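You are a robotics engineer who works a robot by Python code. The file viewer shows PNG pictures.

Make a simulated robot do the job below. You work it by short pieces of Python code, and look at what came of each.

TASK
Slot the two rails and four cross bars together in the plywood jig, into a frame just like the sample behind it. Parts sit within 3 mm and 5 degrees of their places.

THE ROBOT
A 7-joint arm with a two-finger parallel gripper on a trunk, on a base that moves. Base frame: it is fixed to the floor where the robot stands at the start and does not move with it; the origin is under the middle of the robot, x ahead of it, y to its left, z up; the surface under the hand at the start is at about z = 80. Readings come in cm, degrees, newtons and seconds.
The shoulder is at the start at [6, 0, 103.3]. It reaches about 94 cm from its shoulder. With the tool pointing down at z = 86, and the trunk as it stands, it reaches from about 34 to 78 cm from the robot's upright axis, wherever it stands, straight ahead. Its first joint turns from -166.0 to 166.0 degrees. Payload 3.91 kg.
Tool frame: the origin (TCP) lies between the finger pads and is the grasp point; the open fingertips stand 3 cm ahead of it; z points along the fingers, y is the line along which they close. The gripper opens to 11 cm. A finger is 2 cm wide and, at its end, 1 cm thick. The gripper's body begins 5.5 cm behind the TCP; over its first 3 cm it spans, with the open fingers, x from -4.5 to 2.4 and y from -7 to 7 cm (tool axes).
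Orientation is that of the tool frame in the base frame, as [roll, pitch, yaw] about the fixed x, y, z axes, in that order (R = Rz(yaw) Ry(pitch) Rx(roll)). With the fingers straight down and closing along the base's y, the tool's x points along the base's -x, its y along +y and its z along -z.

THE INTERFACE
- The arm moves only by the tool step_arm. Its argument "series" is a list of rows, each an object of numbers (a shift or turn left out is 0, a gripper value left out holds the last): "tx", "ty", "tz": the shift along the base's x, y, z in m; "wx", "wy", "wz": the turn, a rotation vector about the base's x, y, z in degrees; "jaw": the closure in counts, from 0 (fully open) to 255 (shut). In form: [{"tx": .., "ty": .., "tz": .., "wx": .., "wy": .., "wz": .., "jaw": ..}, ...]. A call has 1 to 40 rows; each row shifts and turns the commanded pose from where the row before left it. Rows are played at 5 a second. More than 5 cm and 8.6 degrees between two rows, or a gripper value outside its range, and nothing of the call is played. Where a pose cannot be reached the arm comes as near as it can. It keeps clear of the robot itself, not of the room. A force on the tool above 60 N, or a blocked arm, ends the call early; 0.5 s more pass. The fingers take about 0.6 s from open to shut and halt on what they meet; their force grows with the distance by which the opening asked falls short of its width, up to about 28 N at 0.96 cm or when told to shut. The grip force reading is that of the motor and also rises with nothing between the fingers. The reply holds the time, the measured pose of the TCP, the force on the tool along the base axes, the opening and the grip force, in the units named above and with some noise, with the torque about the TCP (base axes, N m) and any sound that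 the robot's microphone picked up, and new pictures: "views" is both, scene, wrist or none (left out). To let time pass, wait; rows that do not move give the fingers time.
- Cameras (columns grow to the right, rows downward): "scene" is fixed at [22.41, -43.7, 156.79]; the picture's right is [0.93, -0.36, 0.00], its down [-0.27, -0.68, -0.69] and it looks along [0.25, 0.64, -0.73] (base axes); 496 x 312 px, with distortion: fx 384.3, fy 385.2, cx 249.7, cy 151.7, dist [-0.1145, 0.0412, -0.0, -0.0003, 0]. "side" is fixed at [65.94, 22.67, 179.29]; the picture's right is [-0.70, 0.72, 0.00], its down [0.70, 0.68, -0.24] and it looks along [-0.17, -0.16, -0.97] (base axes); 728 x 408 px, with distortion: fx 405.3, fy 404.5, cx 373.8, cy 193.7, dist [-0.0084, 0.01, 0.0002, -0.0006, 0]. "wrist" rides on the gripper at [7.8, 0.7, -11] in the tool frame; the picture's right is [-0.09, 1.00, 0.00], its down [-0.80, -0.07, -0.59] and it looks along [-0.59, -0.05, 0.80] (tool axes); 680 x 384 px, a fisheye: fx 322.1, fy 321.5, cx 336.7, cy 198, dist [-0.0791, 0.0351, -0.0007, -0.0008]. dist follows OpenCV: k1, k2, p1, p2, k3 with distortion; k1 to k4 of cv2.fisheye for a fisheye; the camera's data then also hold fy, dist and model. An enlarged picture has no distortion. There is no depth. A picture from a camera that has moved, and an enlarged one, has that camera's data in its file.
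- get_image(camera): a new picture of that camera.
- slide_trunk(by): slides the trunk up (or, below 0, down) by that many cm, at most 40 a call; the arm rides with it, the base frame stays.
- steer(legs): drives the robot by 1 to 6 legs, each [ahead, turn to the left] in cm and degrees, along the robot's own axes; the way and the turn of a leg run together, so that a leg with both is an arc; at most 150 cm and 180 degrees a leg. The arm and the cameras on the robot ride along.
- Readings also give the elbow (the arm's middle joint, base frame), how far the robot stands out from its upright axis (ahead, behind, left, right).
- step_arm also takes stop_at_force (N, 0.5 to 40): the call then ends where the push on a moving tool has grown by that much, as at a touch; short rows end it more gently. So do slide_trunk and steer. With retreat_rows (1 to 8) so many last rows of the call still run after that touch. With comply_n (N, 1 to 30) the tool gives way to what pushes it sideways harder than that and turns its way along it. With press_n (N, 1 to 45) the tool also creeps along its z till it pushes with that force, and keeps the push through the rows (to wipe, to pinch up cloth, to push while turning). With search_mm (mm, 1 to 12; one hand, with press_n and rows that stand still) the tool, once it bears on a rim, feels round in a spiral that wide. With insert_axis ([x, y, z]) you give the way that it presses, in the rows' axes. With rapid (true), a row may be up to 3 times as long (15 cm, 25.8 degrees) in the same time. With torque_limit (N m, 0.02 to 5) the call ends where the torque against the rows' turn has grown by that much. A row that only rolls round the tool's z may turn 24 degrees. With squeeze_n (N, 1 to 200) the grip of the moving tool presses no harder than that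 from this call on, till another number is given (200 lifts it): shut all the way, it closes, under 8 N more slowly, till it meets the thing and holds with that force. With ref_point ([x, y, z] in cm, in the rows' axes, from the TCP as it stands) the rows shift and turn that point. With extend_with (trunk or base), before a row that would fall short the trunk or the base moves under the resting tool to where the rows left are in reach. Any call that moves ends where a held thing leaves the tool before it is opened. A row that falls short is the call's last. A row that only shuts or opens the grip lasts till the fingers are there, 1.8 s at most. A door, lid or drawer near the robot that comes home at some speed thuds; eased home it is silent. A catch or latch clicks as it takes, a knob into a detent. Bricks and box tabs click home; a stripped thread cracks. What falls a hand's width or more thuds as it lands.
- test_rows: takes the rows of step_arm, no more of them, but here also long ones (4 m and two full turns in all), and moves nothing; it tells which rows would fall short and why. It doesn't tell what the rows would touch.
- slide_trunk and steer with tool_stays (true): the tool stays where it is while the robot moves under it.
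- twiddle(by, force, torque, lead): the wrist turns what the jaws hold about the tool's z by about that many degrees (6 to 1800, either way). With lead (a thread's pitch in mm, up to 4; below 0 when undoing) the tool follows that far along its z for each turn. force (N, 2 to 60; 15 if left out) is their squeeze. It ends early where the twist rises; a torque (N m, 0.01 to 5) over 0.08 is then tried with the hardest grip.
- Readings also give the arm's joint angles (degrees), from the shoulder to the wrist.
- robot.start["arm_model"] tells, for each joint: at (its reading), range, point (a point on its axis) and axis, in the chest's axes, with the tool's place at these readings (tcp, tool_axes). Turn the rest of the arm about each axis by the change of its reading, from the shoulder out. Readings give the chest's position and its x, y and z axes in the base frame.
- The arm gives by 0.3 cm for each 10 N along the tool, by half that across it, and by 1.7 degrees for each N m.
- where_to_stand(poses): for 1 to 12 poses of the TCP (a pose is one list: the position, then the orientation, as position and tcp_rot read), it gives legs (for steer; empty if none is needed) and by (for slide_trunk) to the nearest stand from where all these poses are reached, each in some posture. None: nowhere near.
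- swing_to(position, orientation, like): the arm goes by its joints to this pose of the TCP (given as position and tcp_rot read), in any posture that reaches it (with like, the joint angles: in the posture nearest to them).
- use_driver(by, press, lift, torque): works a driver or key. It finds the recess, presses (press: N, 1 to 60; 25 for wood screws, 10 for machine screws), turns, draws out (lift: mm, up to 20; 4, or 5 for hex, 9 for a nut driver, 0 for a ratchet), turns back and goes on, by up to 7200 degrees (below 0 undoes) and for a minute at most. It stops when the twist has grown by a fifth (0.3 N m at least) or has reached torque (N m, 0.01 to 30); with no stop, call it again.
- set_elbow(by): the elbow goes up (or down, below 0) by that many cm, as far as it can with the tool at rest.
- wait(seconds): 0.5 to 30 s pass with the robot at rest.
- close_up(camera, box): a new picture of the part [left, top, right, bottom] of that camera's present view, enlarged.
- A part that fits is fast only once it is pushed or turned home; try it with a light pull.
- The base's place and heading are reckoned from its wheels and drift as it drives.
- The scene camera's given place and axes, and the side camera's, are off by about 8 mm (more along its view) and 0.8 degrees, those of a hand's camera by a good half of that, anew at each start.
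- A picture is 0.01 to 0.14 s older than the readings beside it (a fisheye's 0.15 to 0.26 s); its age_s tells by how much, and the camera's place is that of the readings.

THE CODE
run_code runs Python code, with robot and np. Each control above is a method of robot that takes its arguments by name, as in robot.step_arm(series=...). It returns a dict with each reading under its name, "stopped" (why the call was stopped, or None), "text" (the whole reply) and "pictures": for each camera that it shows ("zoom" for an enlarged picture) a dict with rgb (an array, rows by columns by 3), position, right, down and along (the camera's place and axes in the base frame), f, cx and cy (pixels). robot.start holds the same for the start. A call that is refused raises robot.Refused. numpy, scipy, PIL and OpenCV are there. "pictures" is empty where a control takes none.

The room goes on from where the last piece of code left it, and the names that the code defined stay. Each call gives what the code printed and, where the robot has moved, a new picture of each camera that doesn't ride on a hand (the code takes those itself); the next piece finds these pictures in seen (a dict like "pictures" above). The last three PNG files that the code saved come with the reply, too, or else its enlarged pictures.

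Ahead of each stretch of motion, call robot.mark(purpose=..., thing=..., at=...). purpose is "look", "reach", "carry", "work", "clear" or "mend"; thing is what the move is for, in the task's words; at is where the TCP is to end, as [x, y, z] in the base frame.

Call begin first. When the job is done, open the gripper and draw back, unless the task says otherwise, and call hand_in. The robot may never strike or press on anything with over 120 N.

Request:
begin()

```text
The code runs in /workdir/runs/start0.
time_s: 0.0
position: [35.12, 21.43, 114.25]
tcp_rot: [-180.0, 0.0, 180.0]
contact_force: [0.2, -0.7, -0.2]
moment: [-0.01, -0.03, 0.04]
gripper_width: 11.0
grip_force: 0.1
joint angles: [-36.8, -3.2, -0.5, 110.4, 0.0, 72.8, 36.2]
elbow: [7.25, 0.64, 141.32]
trunk travel left (down, up): [-47.8, 13.2]
robot x, y, heading: [-0.11, 0.14, 0.1]
stands out: [40.6, 25.0, 28.4, 25.8]
chest position: [0.01, -0.13, 103.25]
chest axes: [[1.0, 0.0, 0.0], [0.0, 1.0, -0.0001], [0.0, 0.0001, 1.0]]
at 0 s; pictures: scene, side
```

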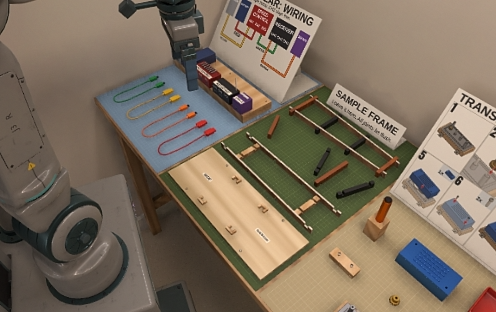

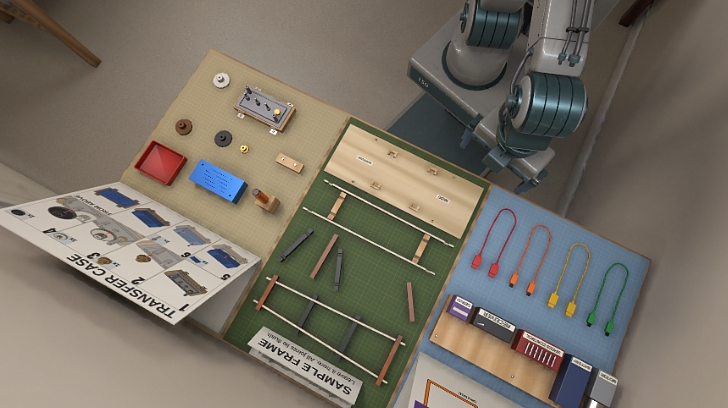

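```python
from PIL import Image
import cv2, json
def save(p,name,scale=1):
    im=Image.fromarray(p['rgb'] if isinstance(p,dict) else p)
    if scale!=1: im=im.resize((int(im.width*scale),int(im.height*scale)),Image.LANCZOS)
    im.save(name)
r=robot.close_up(camera='side',box=[230,240,440,400]); z1=r['pictures']['zoom']; save(z1,'a.png')
print(r['text']); print({k:v for k,v in z1.items() if k!='rgb'}, z1['rgb'].shape)
r=robot.close_up(camera='side',box=[290,115,500,285]); z2=r['pictures']['zoom']; save(z2,'b.png')
r=robot.close_up(camera='scene',box=[160,80,420,290]); z3=r['pictures']['zoom']; save(z3,'c.png')
print(robot.start.keys()); print(robot.start['arm_model'])
```

```text
2.55 times; it has an f, cx and cy of its own
{'position': array([ 65.94,  22.67, 179.29]), 'right': array([-0.6974,  0.7166,  0.    ]), 'down': array([ 0.6964,  0.6777, -0.2362]), 'along': array([-0.1693, -0.1647, -0.9717]), 'f': 1031.7, 'cx': 462.5, 'cy': -118.2, 'age_s': 0.017} (409, 728, 3)
dict_keys(['stopped', 'text', 'time_s', 'position', 'tcp_rot', 'contact_force', 'moment', 'gripper_width', 'grip_force', 'joint angles', 'elbow', 'trunk travel left (down, up)', 'robot x, y, heading', 'stands out', 'chest position', 'chest axes', 'pictures', 'arm_model'])
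{'at': [-36.78, -3.24, -0.54, 110.41, -0.03, 72.83, 36.25], 'range': [[-164.0, 164.0], [-84.0, 118.0], [-147.0, 147.0], [2.0, 147.0], [-164.0, 164.0], [-115.0, 115.0], [-172.0, 172.0]], 'point': [[6.0, -0.01, -15.99], [6.0, -0.01, 0.01], [5.48, -0.4, 11.39], [7.32, 0.93, 38.16], [16.85, 7.91, 38.47], [35.19, 21.36, 31.44], [35.19, 21.36, 24.44]], 'axis': [[0.0, 0.0001, -1.0], [-0.5987, 0.801, 0.0001], [-0.0453, -0.034, 0.9984], [-0.5911, 0.8066, 0.0006], [0.7706, 0.5649, -0.2951], [-0.5912, 0.8065, 0.0001], [0.0, 0.0001, -1.0]], 'slides': [False, False, False, False, False, False, False], 'tcp': [35.19, 21.36, 10.94], 'tool_axes': [[-1.0, 0.0, 0.0], [0.0, 1.0, 0.0001], [0.0, 0.0001, -1.0]]}
at 0 s; pictures: a.png, b.png, c.png
```

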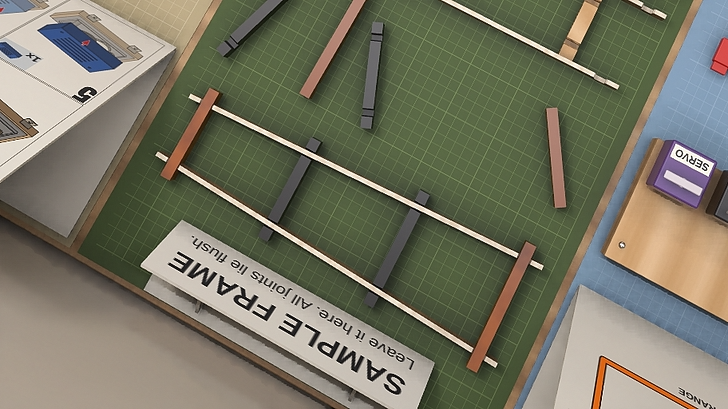

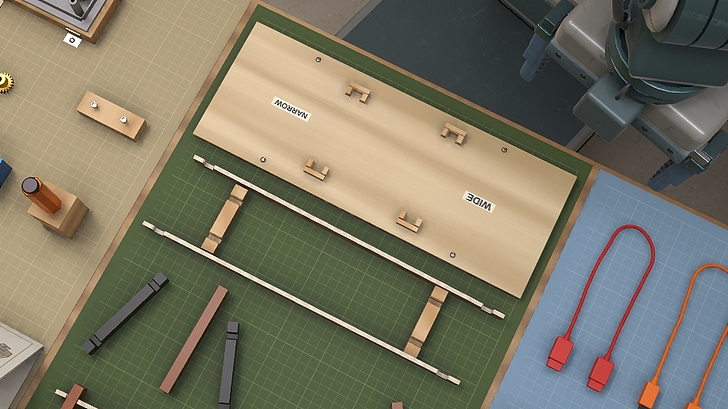

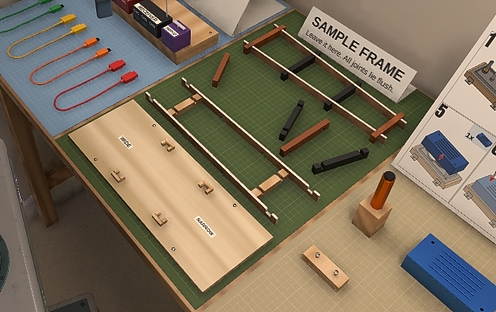

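```python
def cu(cam,box):
    return robot.close_up(camera=cam,box=list(box))['pictures']['zoom']
def cuc(cam,c,w):
    asp={'side':408/728,'scene':312/496,'wrist':384/680}[cam]
    return cu(cam,[c[0]-w/2,c[1]-w*asp/2,c[0]+w/2,c[1]+w*asp/2])
a=cuc('side',(400,175),122); save(a,'a.png',2)
b=cuc('side',(315,260),122); save(b,'b.png',2)
c=cuc('scene',(340,178),83); save(c,'c.png',2.5)
```

```text
at 0 s; pictures: a.png, b.png, c.png
```

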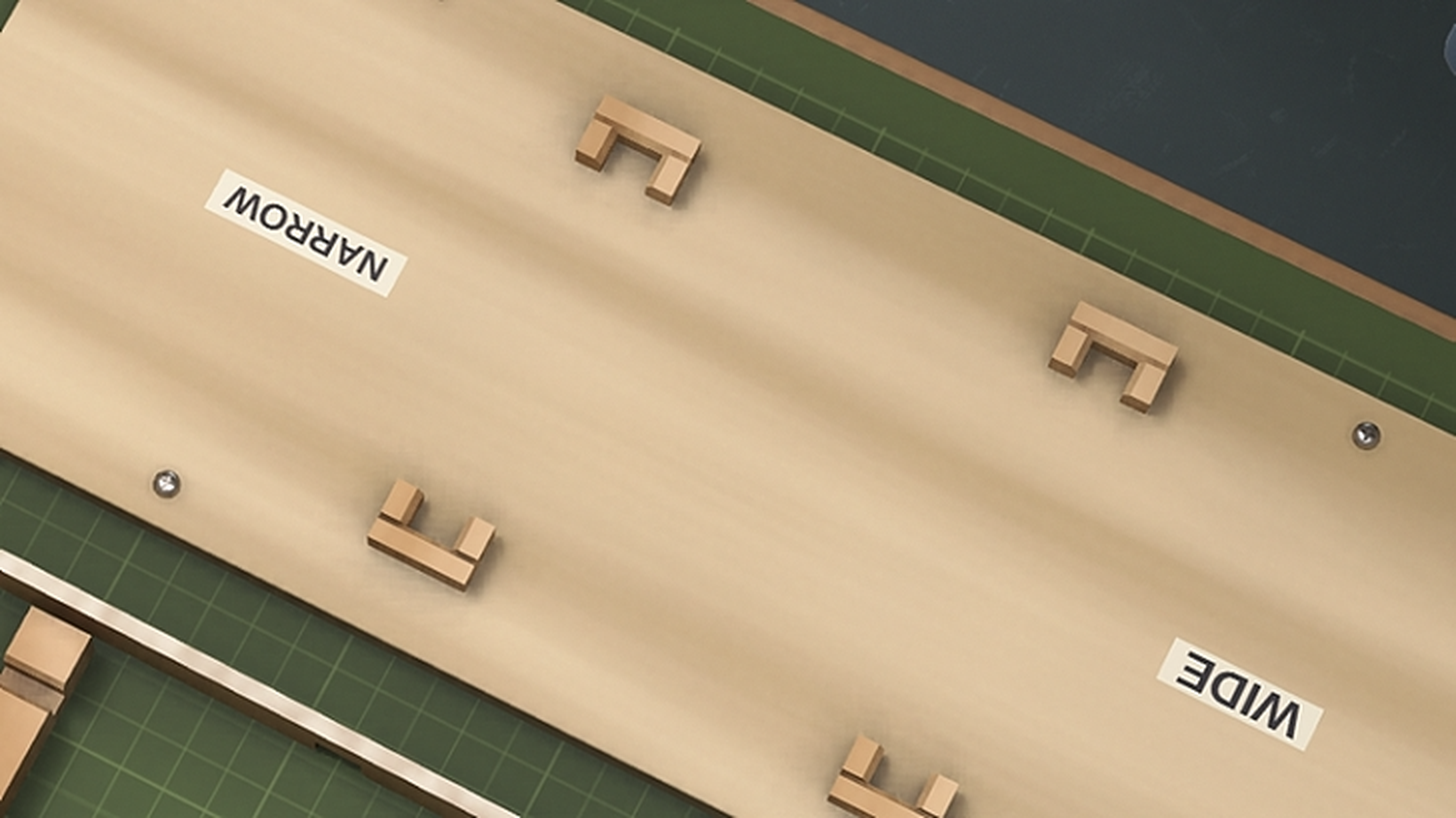

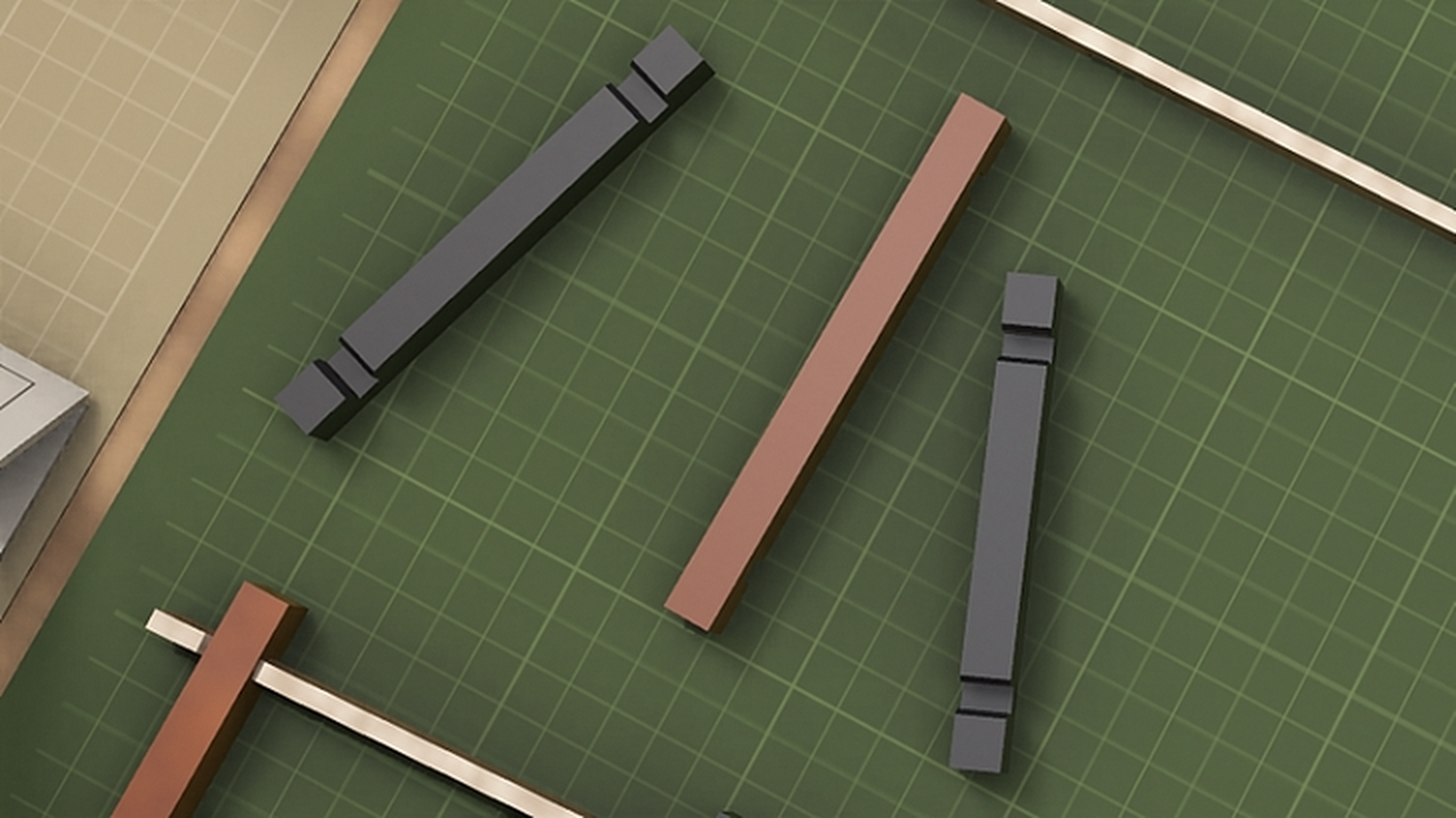

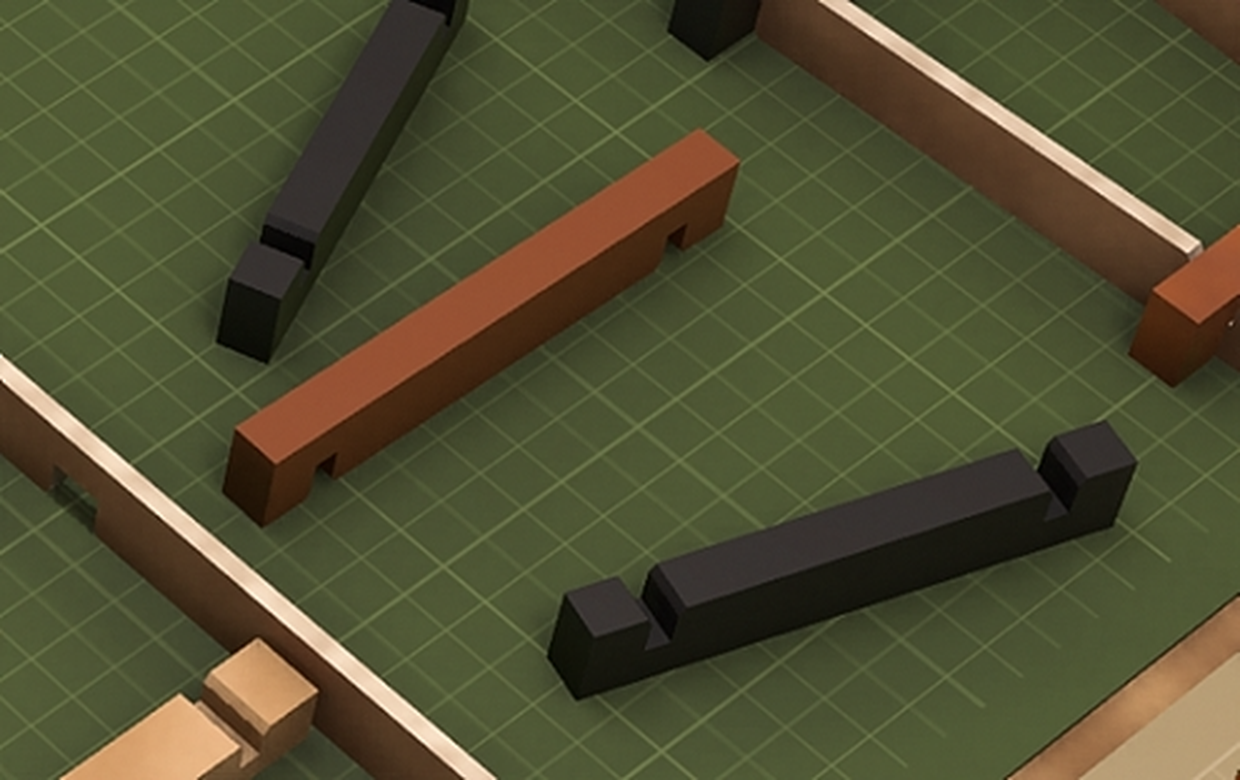

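```python
r=robot.get_image(camera='wrist'); w0=r['pictures']['wrist']; save(w0,'a.png',2)
print({k:v for k,v in w0.items() if k!='rgb'})
def camR(p): return np.array([p['right'],p['down'],p['along']],float)
def proj(p,X):
    X=np.asarray(X,float); Y=(X-p['position'])@camR(p).T
    return np.stack([p['f']*Y[...,0]/Y[...,2]+p['cx'],p['f']*Y[...,1]/Y[...,2]+p['cy']],-1)
def ray(p,u,v):
    d=np.array([(u-p['cx'])/p['f'],(v-p['cy'])/p['f'],1.0])@camR(p); return d/np.linalg.norm(d)
def hit(p,u,v,z):
    d=ray(p,u,v); return p['position']+d*(z-p['position'][2])/d[2]
side_t=[]; scene_t=[]
for cy in range(145,400,55):
    for cx in range(280,500,95):
        side_t.append(cuc('side',(cx,cy),122))
for cy in range(105,300,42):
    for cx in range(195,430,70):
        scene_t.append(cuc('scene',(cx,cy),83))
print([(t['f'],t['cx'],t['cy']) for t in side_t]); print([(t['f'],t['cx'],t['cy']) for t in scene_t])
def ortho(tiles,x0,x1,y0,y1,z,s):
    # picture: up = +x, left = +y
    xs=x1-np.arange(int((x1-x0)*s))/s; ys=y1-np.arange(int((y1-y0)*s))/s
    X,Y=np.meshgrid(xs,ys,indexing='ij'); P=np.stack([X,Y,np.full_like(X,z)],-1)
    out=np.zeros(X.shape+(3,),np.uint8); best=np.zeros(X.shape)
    for t in tiles:
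        uv=proj(t,P).astype(np.float32); h,w=t['rgb'].shape[:2]
        m=np.minimum(np.minimum(uv[...,0],w-1-uv[...,0]),np.minimum(uv[...,1],h-1-uv[...,1]))
        im=cv2.remap(t['rgb'],uv[...,0],uv[...,1],cv2.INTER_CUBIC)
        k=m>best; out[k]=im[k]; best[k]=m[k]
    return out
save(ortho(side_t,35,100,-30,30,80,20),'b.png')
save(ortho(scene_t,35,100,-30,30,80,20),'c.png')
```

```text
{'position': array([ 27.4 ,  21.98, 125.07]), 'right': array([ 9.000e-02,  9.959e-01, -4.000e-04]), 'down': array([ 0.8012, -0.0721,  0.5941]), 'along': array([ 0.5916, -0.0538, -0.8044]), 'f': 322.1, 'cx': 336.7, 'cy': 198.0, 'fy': 321.5, 'dist': array([-0.0791,  0.0351, -0.0007, -0.0008]), 'model': 'fisheye', 'age_s': 0.178}
[(2412.9, 922.4, 495.0), (2412.9, 356.6, 495.0), (2410.0, -209.0, 494.9), (2416.0, 923.1, 166.8), (2416.0, 356.8, 166.8), (2412.9, -209.7, 166.7), (2416.0, 923.1, -162.0), (2416.0, 356.6, -162.0), (2412.9, -209.7, -161.7), (2416.0, 923.1, -490.8), (2412.9, 356.6, -490.1), (2410.0, -209.3, -489.5), (2412.9, 922.4, -818.5), (2410.0, 356.3, -817.5), (2407.0, -208.6, -816.5)]
[(2265.8, 573.6, 432.6), (2277.1, 156.3, 433.3), (2240.9, -256.0, 430.9), (2154.8, -645.0, 424.4), (2278.2, 574.4, 183.8), (2290.1, 156.1, 183.7), (2252.4, -257.3, 183.8), (2169.8, -649.5, 183.0), (2269.5, 573.9, -65.9), (2280.9, 156.4, -66.2), (2245.4, -256.5, -64.8), (2159.1, -646.3, -59.6), (2236.4, 570.6, -309.7), (2254.7, 157.0, -312.2), (2214.8, -251.8, -307.2), (2140.1, -641.6, -297.6), (2183.1, 565.4, -543.6), (2207.6, 158.2, -549.8), (2155.7, -242.0, -537.4), (2099.7, -630.5, -528.1)]
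at 0 s; pictures: a.png, b.png, c.png
```

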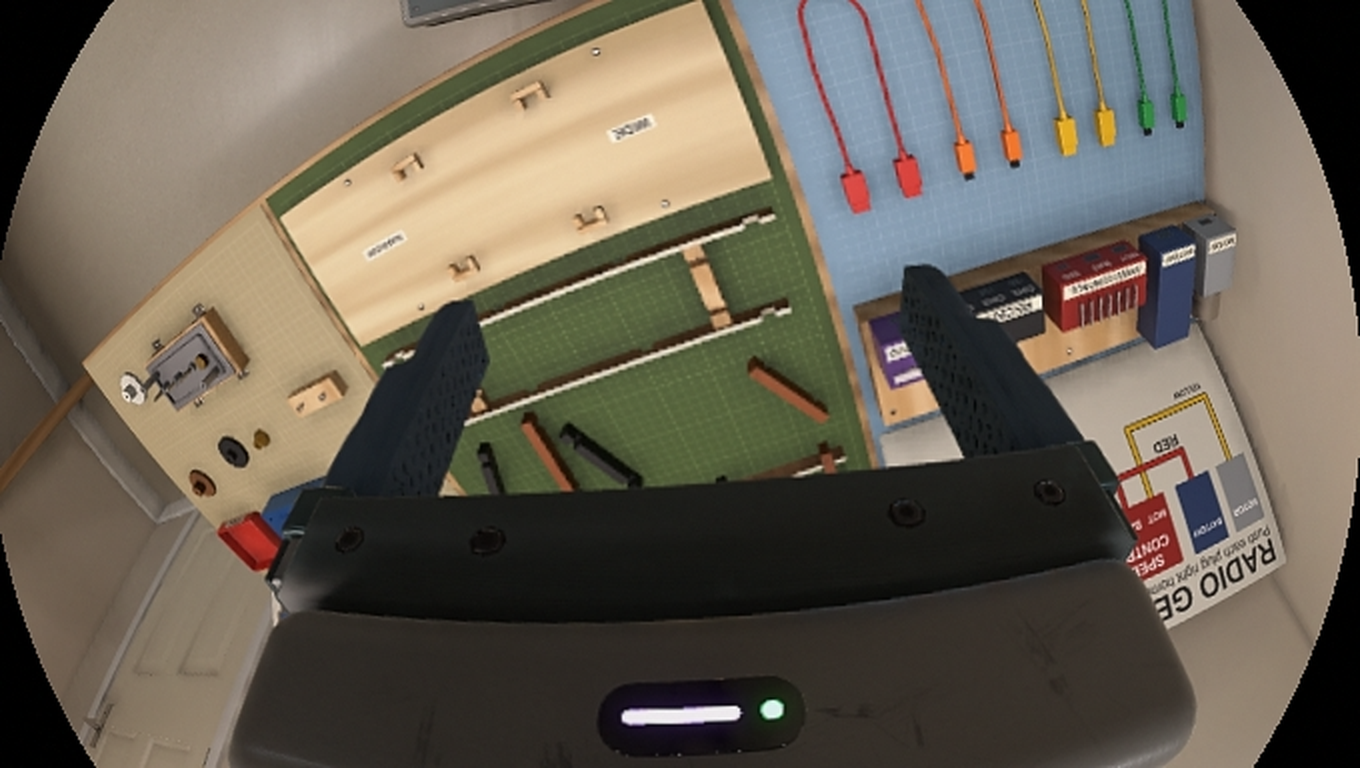

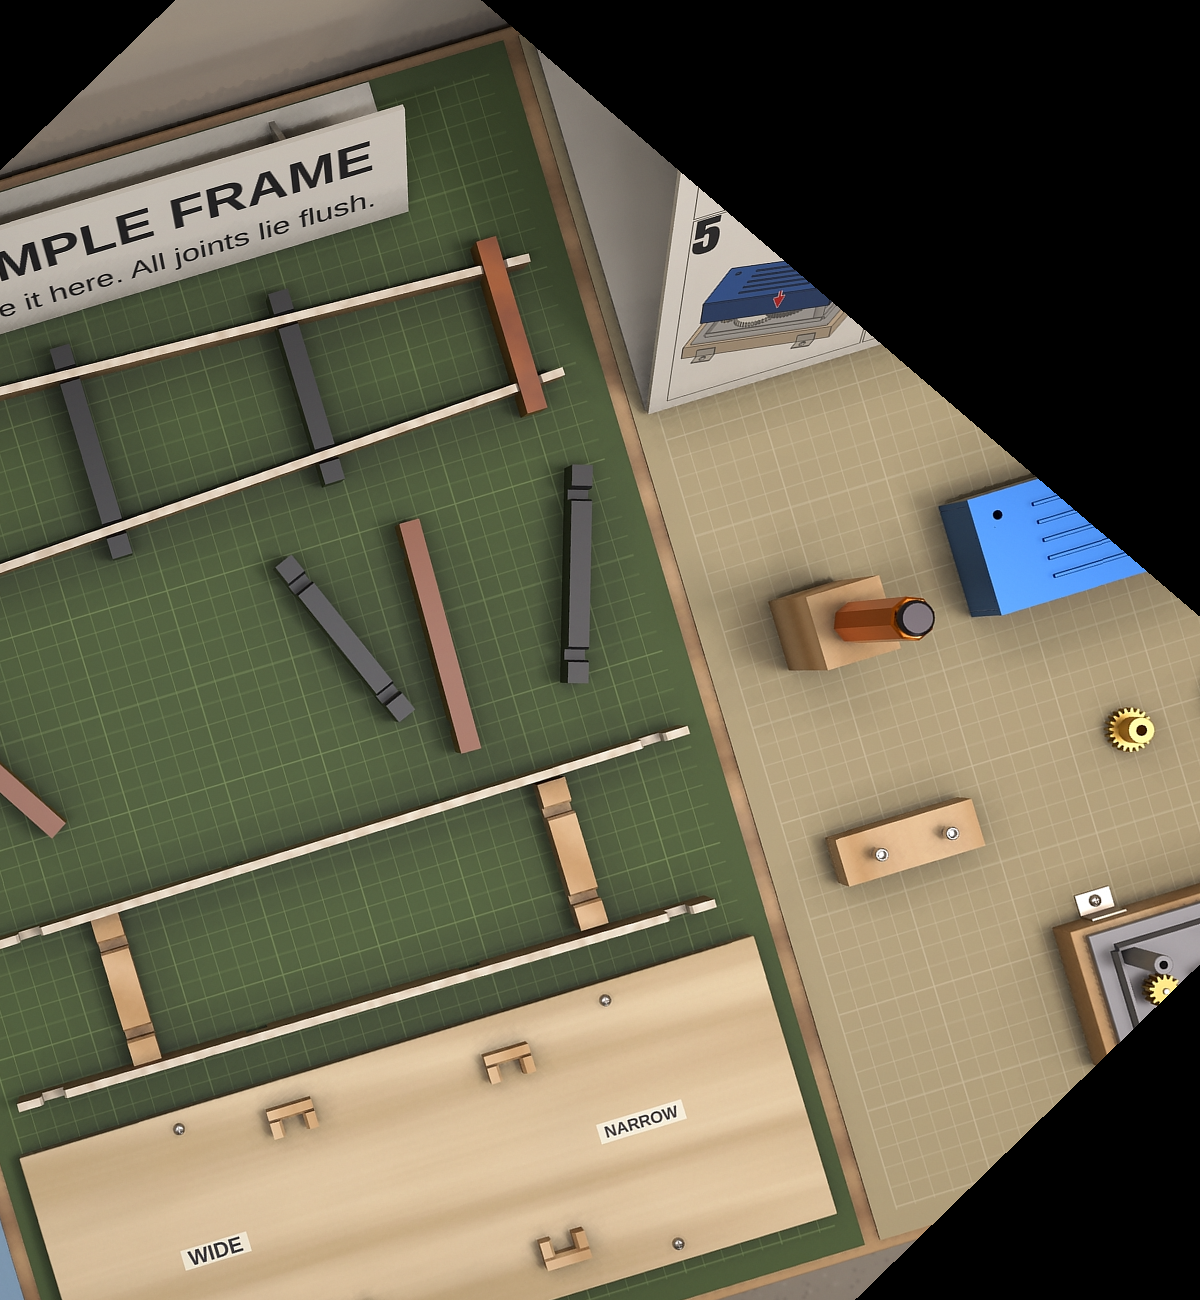

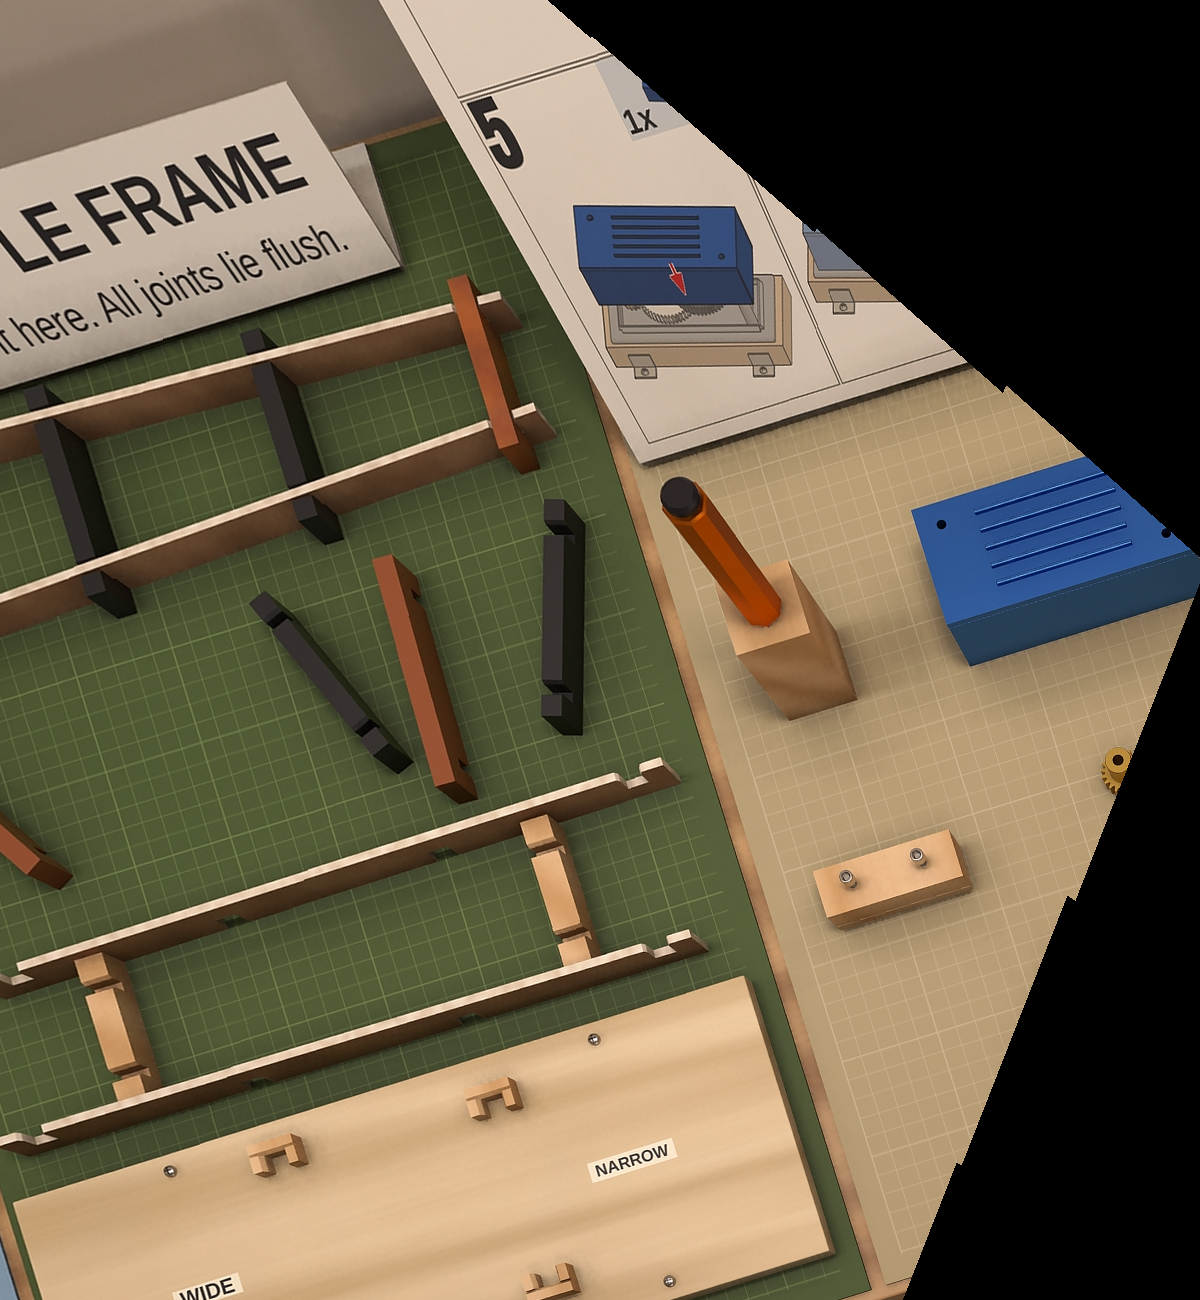

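```python
def mosaic(tiles,f):
    lo=np.array([1e9,1e9]);hi=-lo
    for t in tiles:
        h,w=t['rgb'].shape[:2]
        lo=np.minimum(lo,[(0-t['cx'])/t['f'],(0-t['cy'])/t['f']]);hi=np.maximum(hi,[(w-t['cx'])/t['f'],(h-t['cy'])/t['f']])
    W,H=((hi-lo)*f).astype(int); cx,cy=-lo*f
    U,V=np.meshgrid(np.arange(W),np.arange(H)); xn=((U-cx)/f).astype(np.float32); yn=((V-cy)/f).astype(np.float32)
    acc=np.zeros((H,W,3),np.float32); ws=np.zeros((H,W),np.float32)
    for t in tiles:
        h,w=t['rgb'].shape[:2]; u=(xn*t['f']+t['cx']).astype(np.float32); v=(yn*t['f']+t['cy']).astype(np.float32)
        m=np.clip(np.minimum(np.minimum(u,w-1-u),np.minimum(v,h-1-v))-2,0,20)
        acc+=cv2.remap(t['rgb'],u,v,cv2.INTER_CUBIC)*m[...,None]; ws+=m
    o={k:tiles[0][k] for k in('position','right','down','along')}
    o.update(rgb=(acc/np.maximum(ws,1e-6)[...,None]).clip(0,255).astype(np.uint8),f=f,cx=cx,cy=cy); return o
side_t=[];scene_t=[]
for cy in list(range(135,375,48))+[373]:
    for cx in range(270,500,70): side_t.append(cuc('side',(cx,cy),122))
for cy in list(range(105,290,36)):
    for cx in range(195,430,55): scene_t.append(cuc('scene',(cx,cy),83))
SD=mosaic(side_t,2400); SC=mosaic(scene_t,2300)
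print(SD['rgb'].shape,SC['rgb'].shape)
th=np.radians(16.8)
def Rz(a): return np.array([[np.cos(a),-np.sin(a),0],[np.sin(a),np.cos(a),0],[0,0,1]])
def reframe(p,R,t):
    # new = R@old+t
    q=dict(p); q['position']=R@p['position']+t
    for k in('right','down','along'): q[k]=R@p[k]
    return q
SDt=reframe(SD,Rz(-th),np.zeros(3)); SCt=reframe(SC,Rz(-th),np.zeros(3))
save(ortho([SDt],33,100,-25,25,80,20),'a.png')
save(ortho([SCt],33,100,-25,25,80,20),'b.png')
save(cuc('scene',(312,208),83),'c.png',2.5)
```

```text
(1821, 1970, 3) (1454, 1902, 3)
at 0 s; pictures: a.png, b.png, c.png
```

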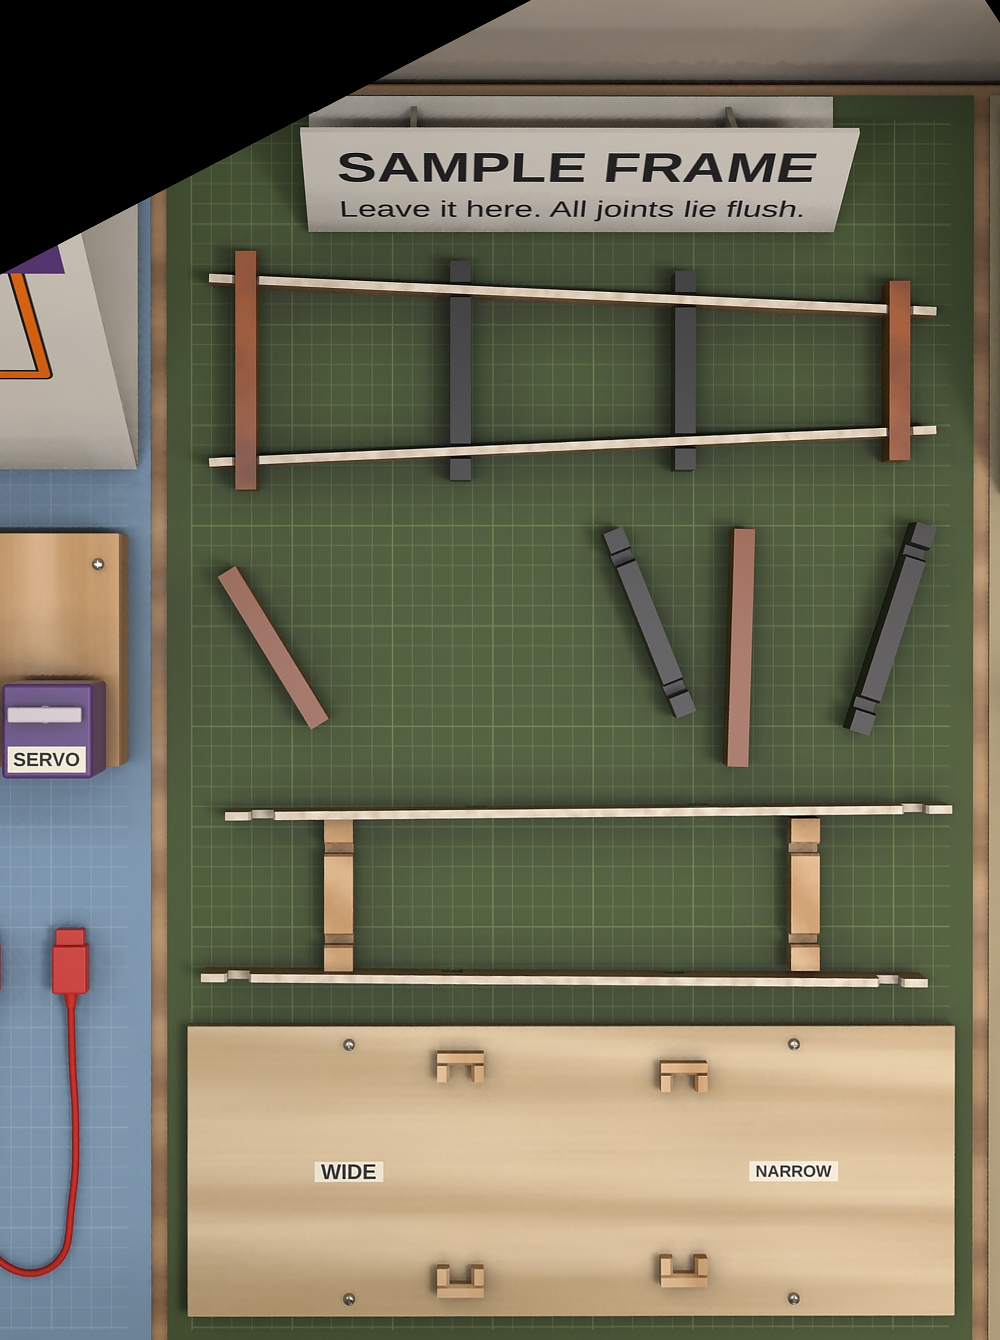

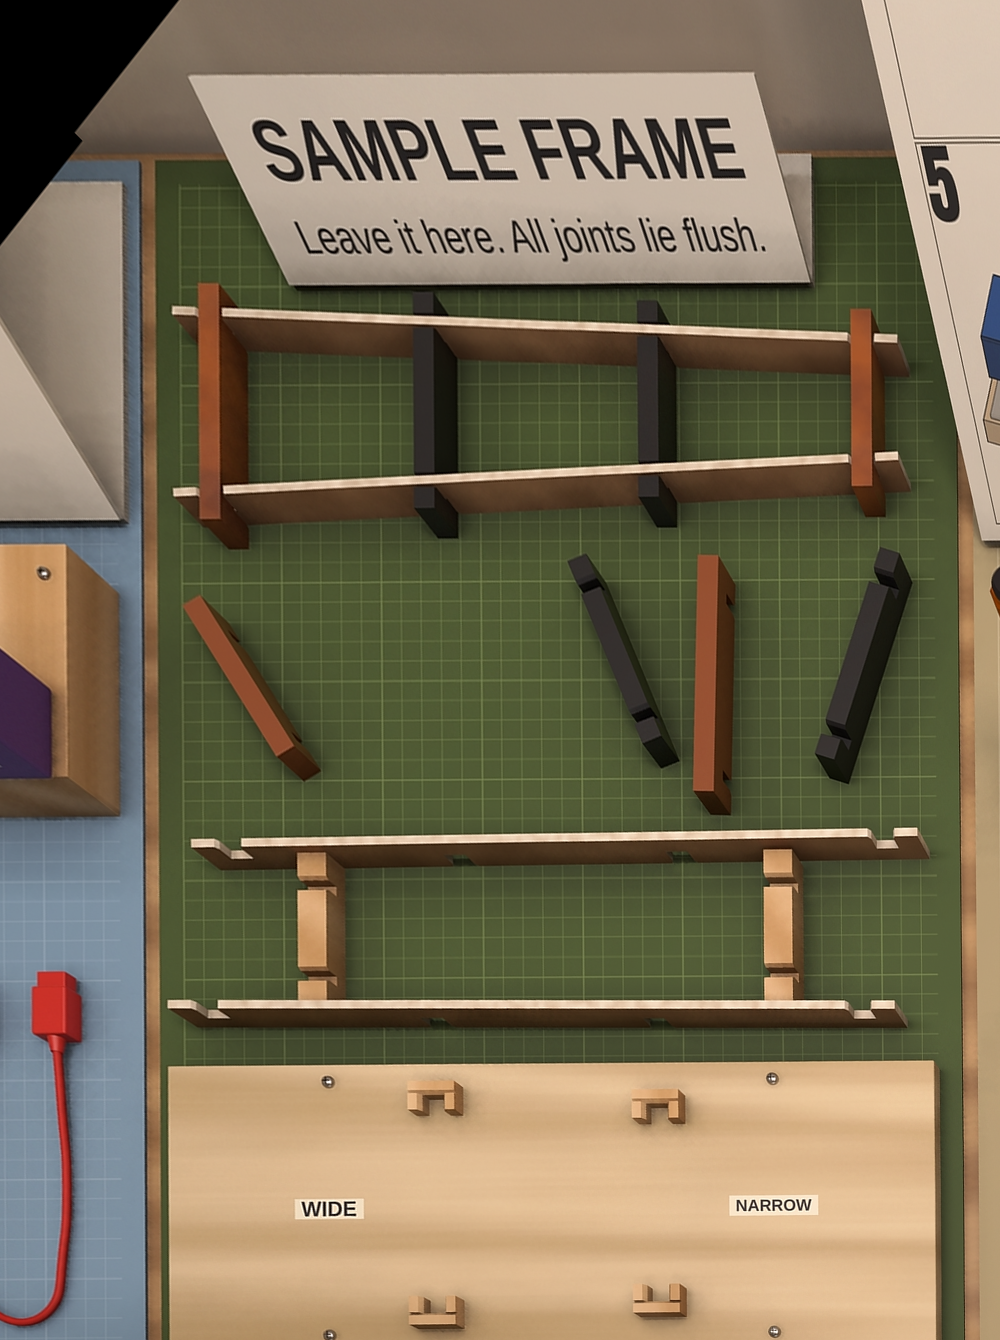

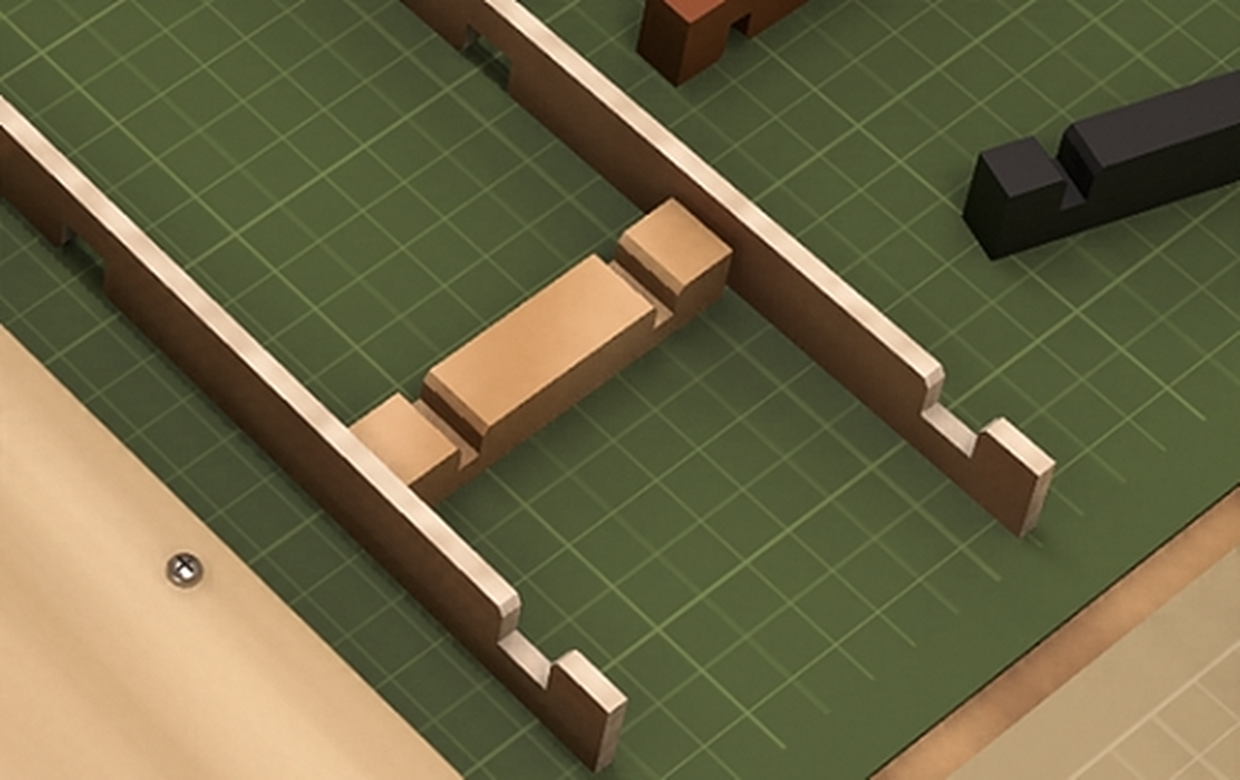

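```python
from scipy.optimize import least_squares
from scipy.spatial.transform import Rotation as Rot
from scipy.ndimage import map_coordinates, gaussian_filter1d
def sample(p,X,order=1):
    uv=proj(p,X); sh=uv.shape[:-1]; uv=uv.reshape(-1,2)
    return np.stack([map_coordinates(p['rgb'][...,c].astype(np.float32),[uv[:,1],uv[:,0]],order=order,cval=0) for c in range(3)],-1).reshape(sh+(3,))
def setpose(p,R,pos):
    q=dict(p); q['right'],q['down'],q['along']=R; q['position']=np.array(pos); return q
def orth(p):
    U,_,Vt=np.linalg.svd(camR(p)); return setpose(p,U@Vt,p['position'])
def grid_obs(p,rng=0.3,xr=(-4,34),yr=(-16,20)):
    s=np.arange(-0.45,0.451,0.015); a=np.linspace(-0.3,0.3,7); obs=[]
    for ax in(0,1):
        I,J=np.meshgrid(np.arange(*xr),np.arange(*yr),indexing='ij'); C=np.stack([I.ravel(),J.ravel(),0*I.ravel()],-1).astype(float); C[:,1-ax]+=.5
        uv=proj(p,C); h,w=p['rgb'].shape[:2]; C=C[(uv[:,0]>0)&(uv[:,0]<w)&(uv[:,1]>0)&(uv[:,1]<h)&((C-p['position'])@p['along']>0)]
        if len(C)==0: continue
        n=np.eye(3)[ax]; t=np.eye(3)[1-ax]
        P=C[:,None,None,:]+s[None,:,None,None]*n+a[None,None,:,None]*t
        S=sample(p,P); green=((S[...,1]>S[...,0]*1.03)&(S[...,1]>S[...,2]*1.2)&(S[...,1]>35)).all((1,2))
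        pr=gaussian_filter1d(S[...,:2].mean((2,3)),2.5,axis=1); pr=pr-gaussian_filter1d(pr,12,axis=1,mode='nearest')
        for k in np.where(green)[0]:
            q=np.where(abs(s)<=rng,pr[k],-99); i=q.argmax()
            if q[i]<2 or q[i-1]==-99 or q[i+1]==-99: continue
            d=0.5*(q[i-1]-q[i+1])/(q[i-1]-2*q[i]+q[i+1]); X=C[k]+(s[i]+d*0.015)*n; u,v=proj(p,X)
            obs.append([(u-p['cx'])/p['f'],(v-p['cy'])/p['f'],ax,C[k,ax]])
    return np.array(obs)
def grid_res(R,pos,o,sc=(1,1)):
    d=np.c_[o[:,:2],np.ones(len(o))]@R; X=pos+d*(-pos[2]/d[:,2:3]); ax=o[:,2].astype(int)
    return X[np.arange(len(o)),ax]-o[:,3]*np.array(sc)[ax]
def grid_fit(p,its=(0.4,0.3,0.2,0.15),verbose=True,**kw):
    p=orth(p)
    for rng in its:
        o=grid_obs(p,rng,**kw); R0=camR(p); p0=p['position']
        f=lambda x: grid_res(R0@Rot.from_rotvec(x[:3]).as_matrix(),p0+x[3:],o)
        s=least_squares(f,np.zeros(6),loss='soft_l1',f_scale=0.02,x_scale=[.01]*3+[1]*3)
        p=setpose(p,R0@Rot.from_rotvec(s.x[:3]).as_matrix(),p0+s.x[3:])
    if verbose: print(len(o),'mad',np.median(abs(s.fun)).round(4),p['position'].round(2))
    p['gobs']=o
    return p
SDg=grid_fit(reframe(SDt,np.eye(3),-np.array([53.65,-4.65,80])))
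# scene: initial by PnP of heavy crossings
pts=[((582,579),(20,0)),((381,580),(20,10)),((583,679),(15,0)),((383,779),(10,10)),((884,776),(10,-15)),((584,977),(0,0)),((384,979),(0,10)),((782,578),(20,-10)),((281,581),(20,15))]
SC0=reframe(SCt,np.eye(3),-np.array([51.15,-4.15,80])); SC0=orth(SC0)
uv=np.array([proj(SCt,[100-r/20,25-c/20,80]) for (c,r),_ in pts]); XX=np.array([[g[0],g[1],0] for _,g in pts],float)
def f(x):
    q=setpose(SC0,camR(SC0)@Rot.from_rotvec(x[:3]).as_matrix(),SC0['position']+x[3:]); return np.r_[(proj(q,XX)-uv).ravel(),x[:3]/0.02,x[3:]/2]
s=least_squares(f,np.zeros(6)); SC0=setpose(SC0,camR(SC0)@Rot.from_rotvec(s.x[:3]).as_matrix(),SC0['position']+s.x[3:])
SCg=grid_fit(SC0)
for g,b in((SDg,SD),(SCg,SC)):
    b=orth(b); R=camR(b).T@camR(g); t=b['position']-R@g['position']; print(Rot.from_matrix(R).as_euler('xyz',degrees=True),t)
print(np.linalg.norm(SDg['position']-SCg['position']),np.linalg.norm(SD['position']-SC['position']))
save(ortho([SDg],-21,36,-20,22,0,24),'a.png');save(ortho([SCg],-21,36,-20,22,0,24),'b.png')
```

```text
1941 mad 0.0066 [16.48  7.69 98.94]
1457 mad 0.0074 [-43.44 -43.66  77.25]
[ 0.26078866 -0.31352731 16.79845342] [52.77397567 11.13151196 80.2290138 ]
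[ 0.271757    0.28745161 17.36824394] [50.36314268 11.16703871 79.5338359 ]
81.84116422586565 82.49901696384025
at 0 s; pictures: a.png, b.png
```

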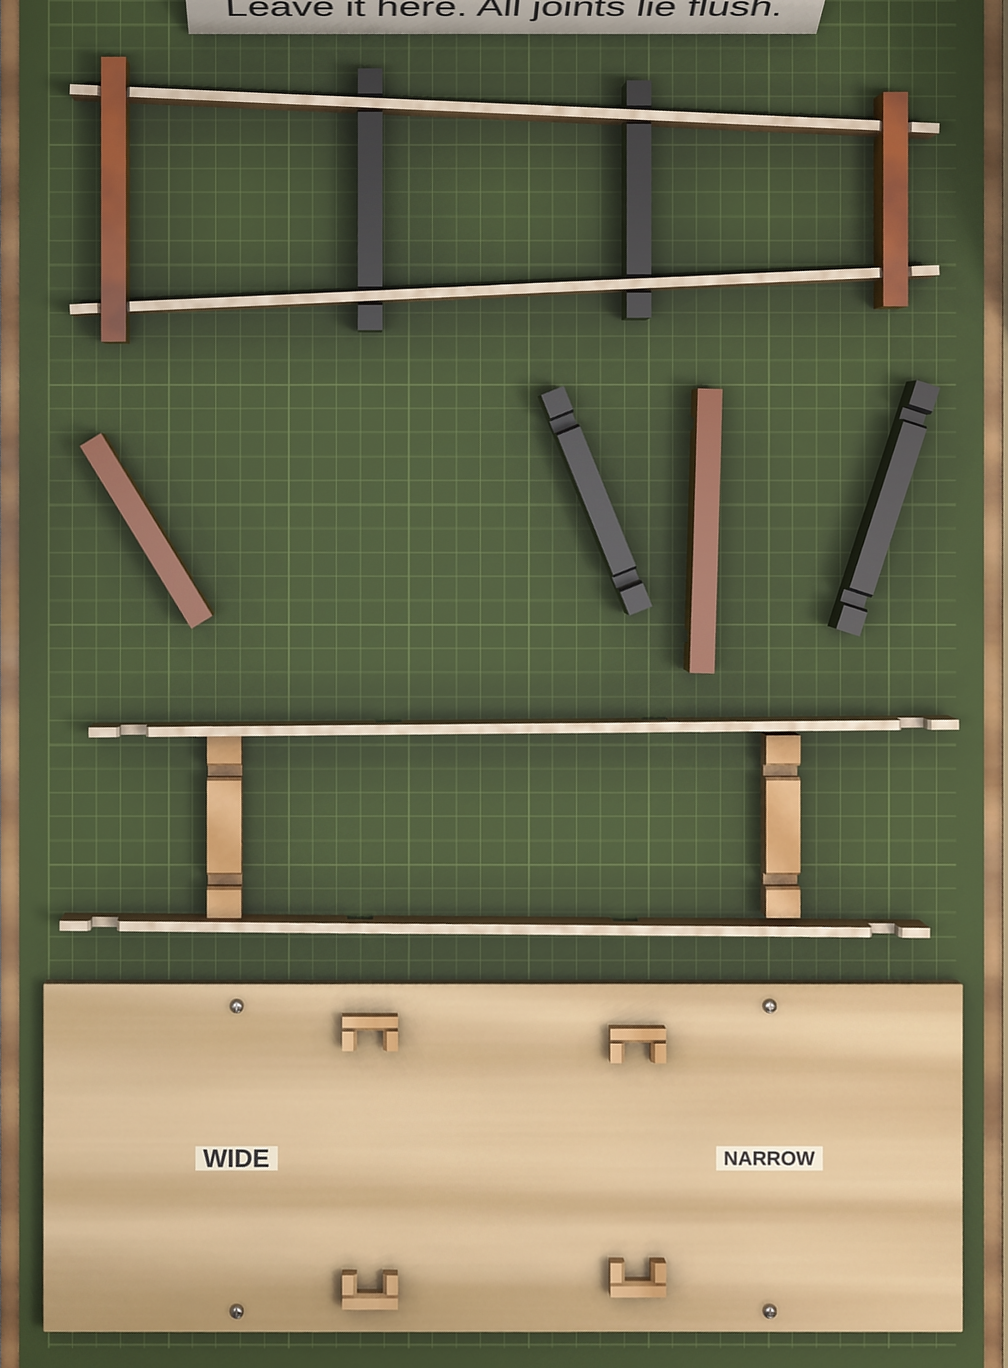

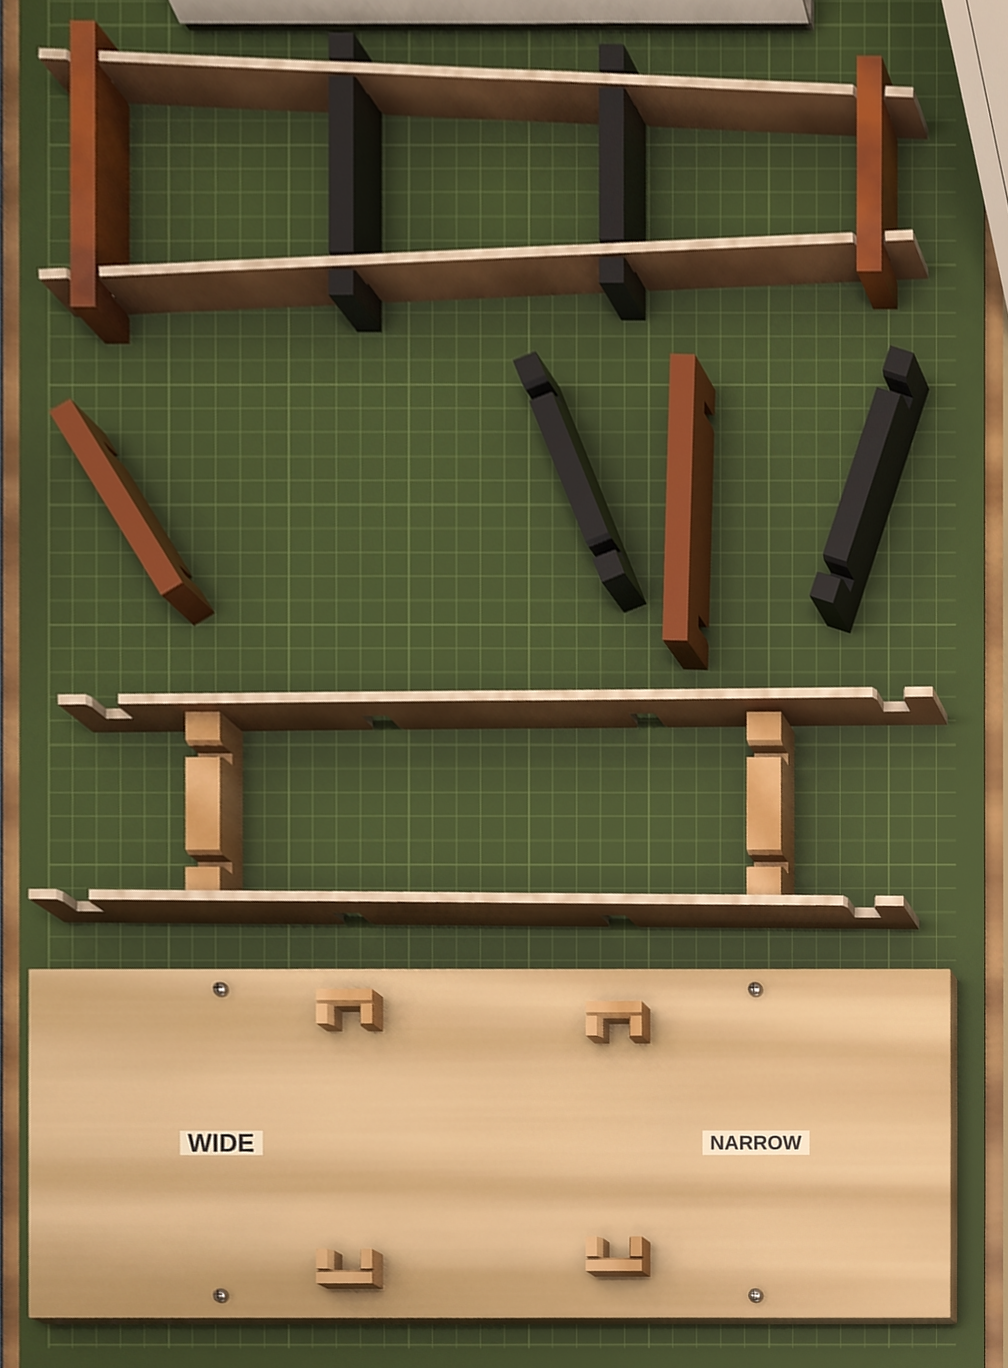

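```python
def tri(cs,Ps):
    A=np.zeros((3,3));b=np.zeros(3)
    for c,P in zip(cs,Ps):
        d=np.array(P,float)-c; d/=np.linalg.norm(d); M=np.eye(3)-np.outer(d,d); A+=M; b+=M@c
    return np.linalg.solve(A,b)
def t2(a,b): return tri([SDg['position'],SCg['position']],[[36-a[1]/24,22-a[0]/24,0],[36-b[1]/24,22-b[0]/24,0]]).round(2)
print('jig corner',t2((962,1331),(950,1318)),t2((44,984),(29,969)))
print('brown top',t2((722,389),(695,354)),t2((101,57),(71,20)))
print('black top',t2((563,386),(535,351)),t2((358,68),(329,32)))
print('rail top',t2((88,728),(58,695)),t2((930,928),(903,897)))
print('pocket',t2((342,1017),(316,989)),t2((666,1297),(643,1272)))
print('rack',t2((800,736),(781,712)))
def ticks(im,x0,x1,y0,y1,s,step=1):
    im=im.copy()
    for x in np.arange(np.ceil(x0),x1,step):
        r=int(round((x1-x)*s)); cv2.line(im,(0,r),(10,r),(255,255,0),1); cv2.putText(im,'%g'%x,(12,r+4),0,0.4,(255,255,0),1)
    for y in np.arange(np.ceil(y0),y1,step):
        c=int(round((y1-y)*s)); cv2.line(im,(c,0),(c,10),(255,255,0),1); cv2.putText(im,'%g'%y,(c-6,22),0,0.4,(255,255,0),1)
    return im
def ov(p,x0,x1,y0,y1,z,s): return ticks(ortho(p if isinstance(p,list) else [p],x0,x1,y0,y1,z,s),x0,x1,y0,y1,s)
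save(ov(SDg,-19,-5,-7,9,2.0,80),'a.png');save(ov(SCg,-19,-5,-7,9,2.0,80),'b.png')
save(ov(SDg,7,21,-18,0,2.0,80),'c.png')
```

```text
jig corner [-19.17 -17.86   0.81] [-4.81 20.06  0.87]
brown top [19.74 -7.8   1.8 ] [33.32 17.59  1.8 ]
black top [19.86 -1.3   1.8 ] [32.87  7.09  1.78]
rail top [ 5.87 18.13  1.78] [ -2.33 -16.29   1.79]
pocket [-6.    7.75  1.6 ] [-17.52  -5.55   1.5 ]
rack [  5.49 -11.09   1.3 ]
at 0 s; pictures: a.png, b.png, c.png
```

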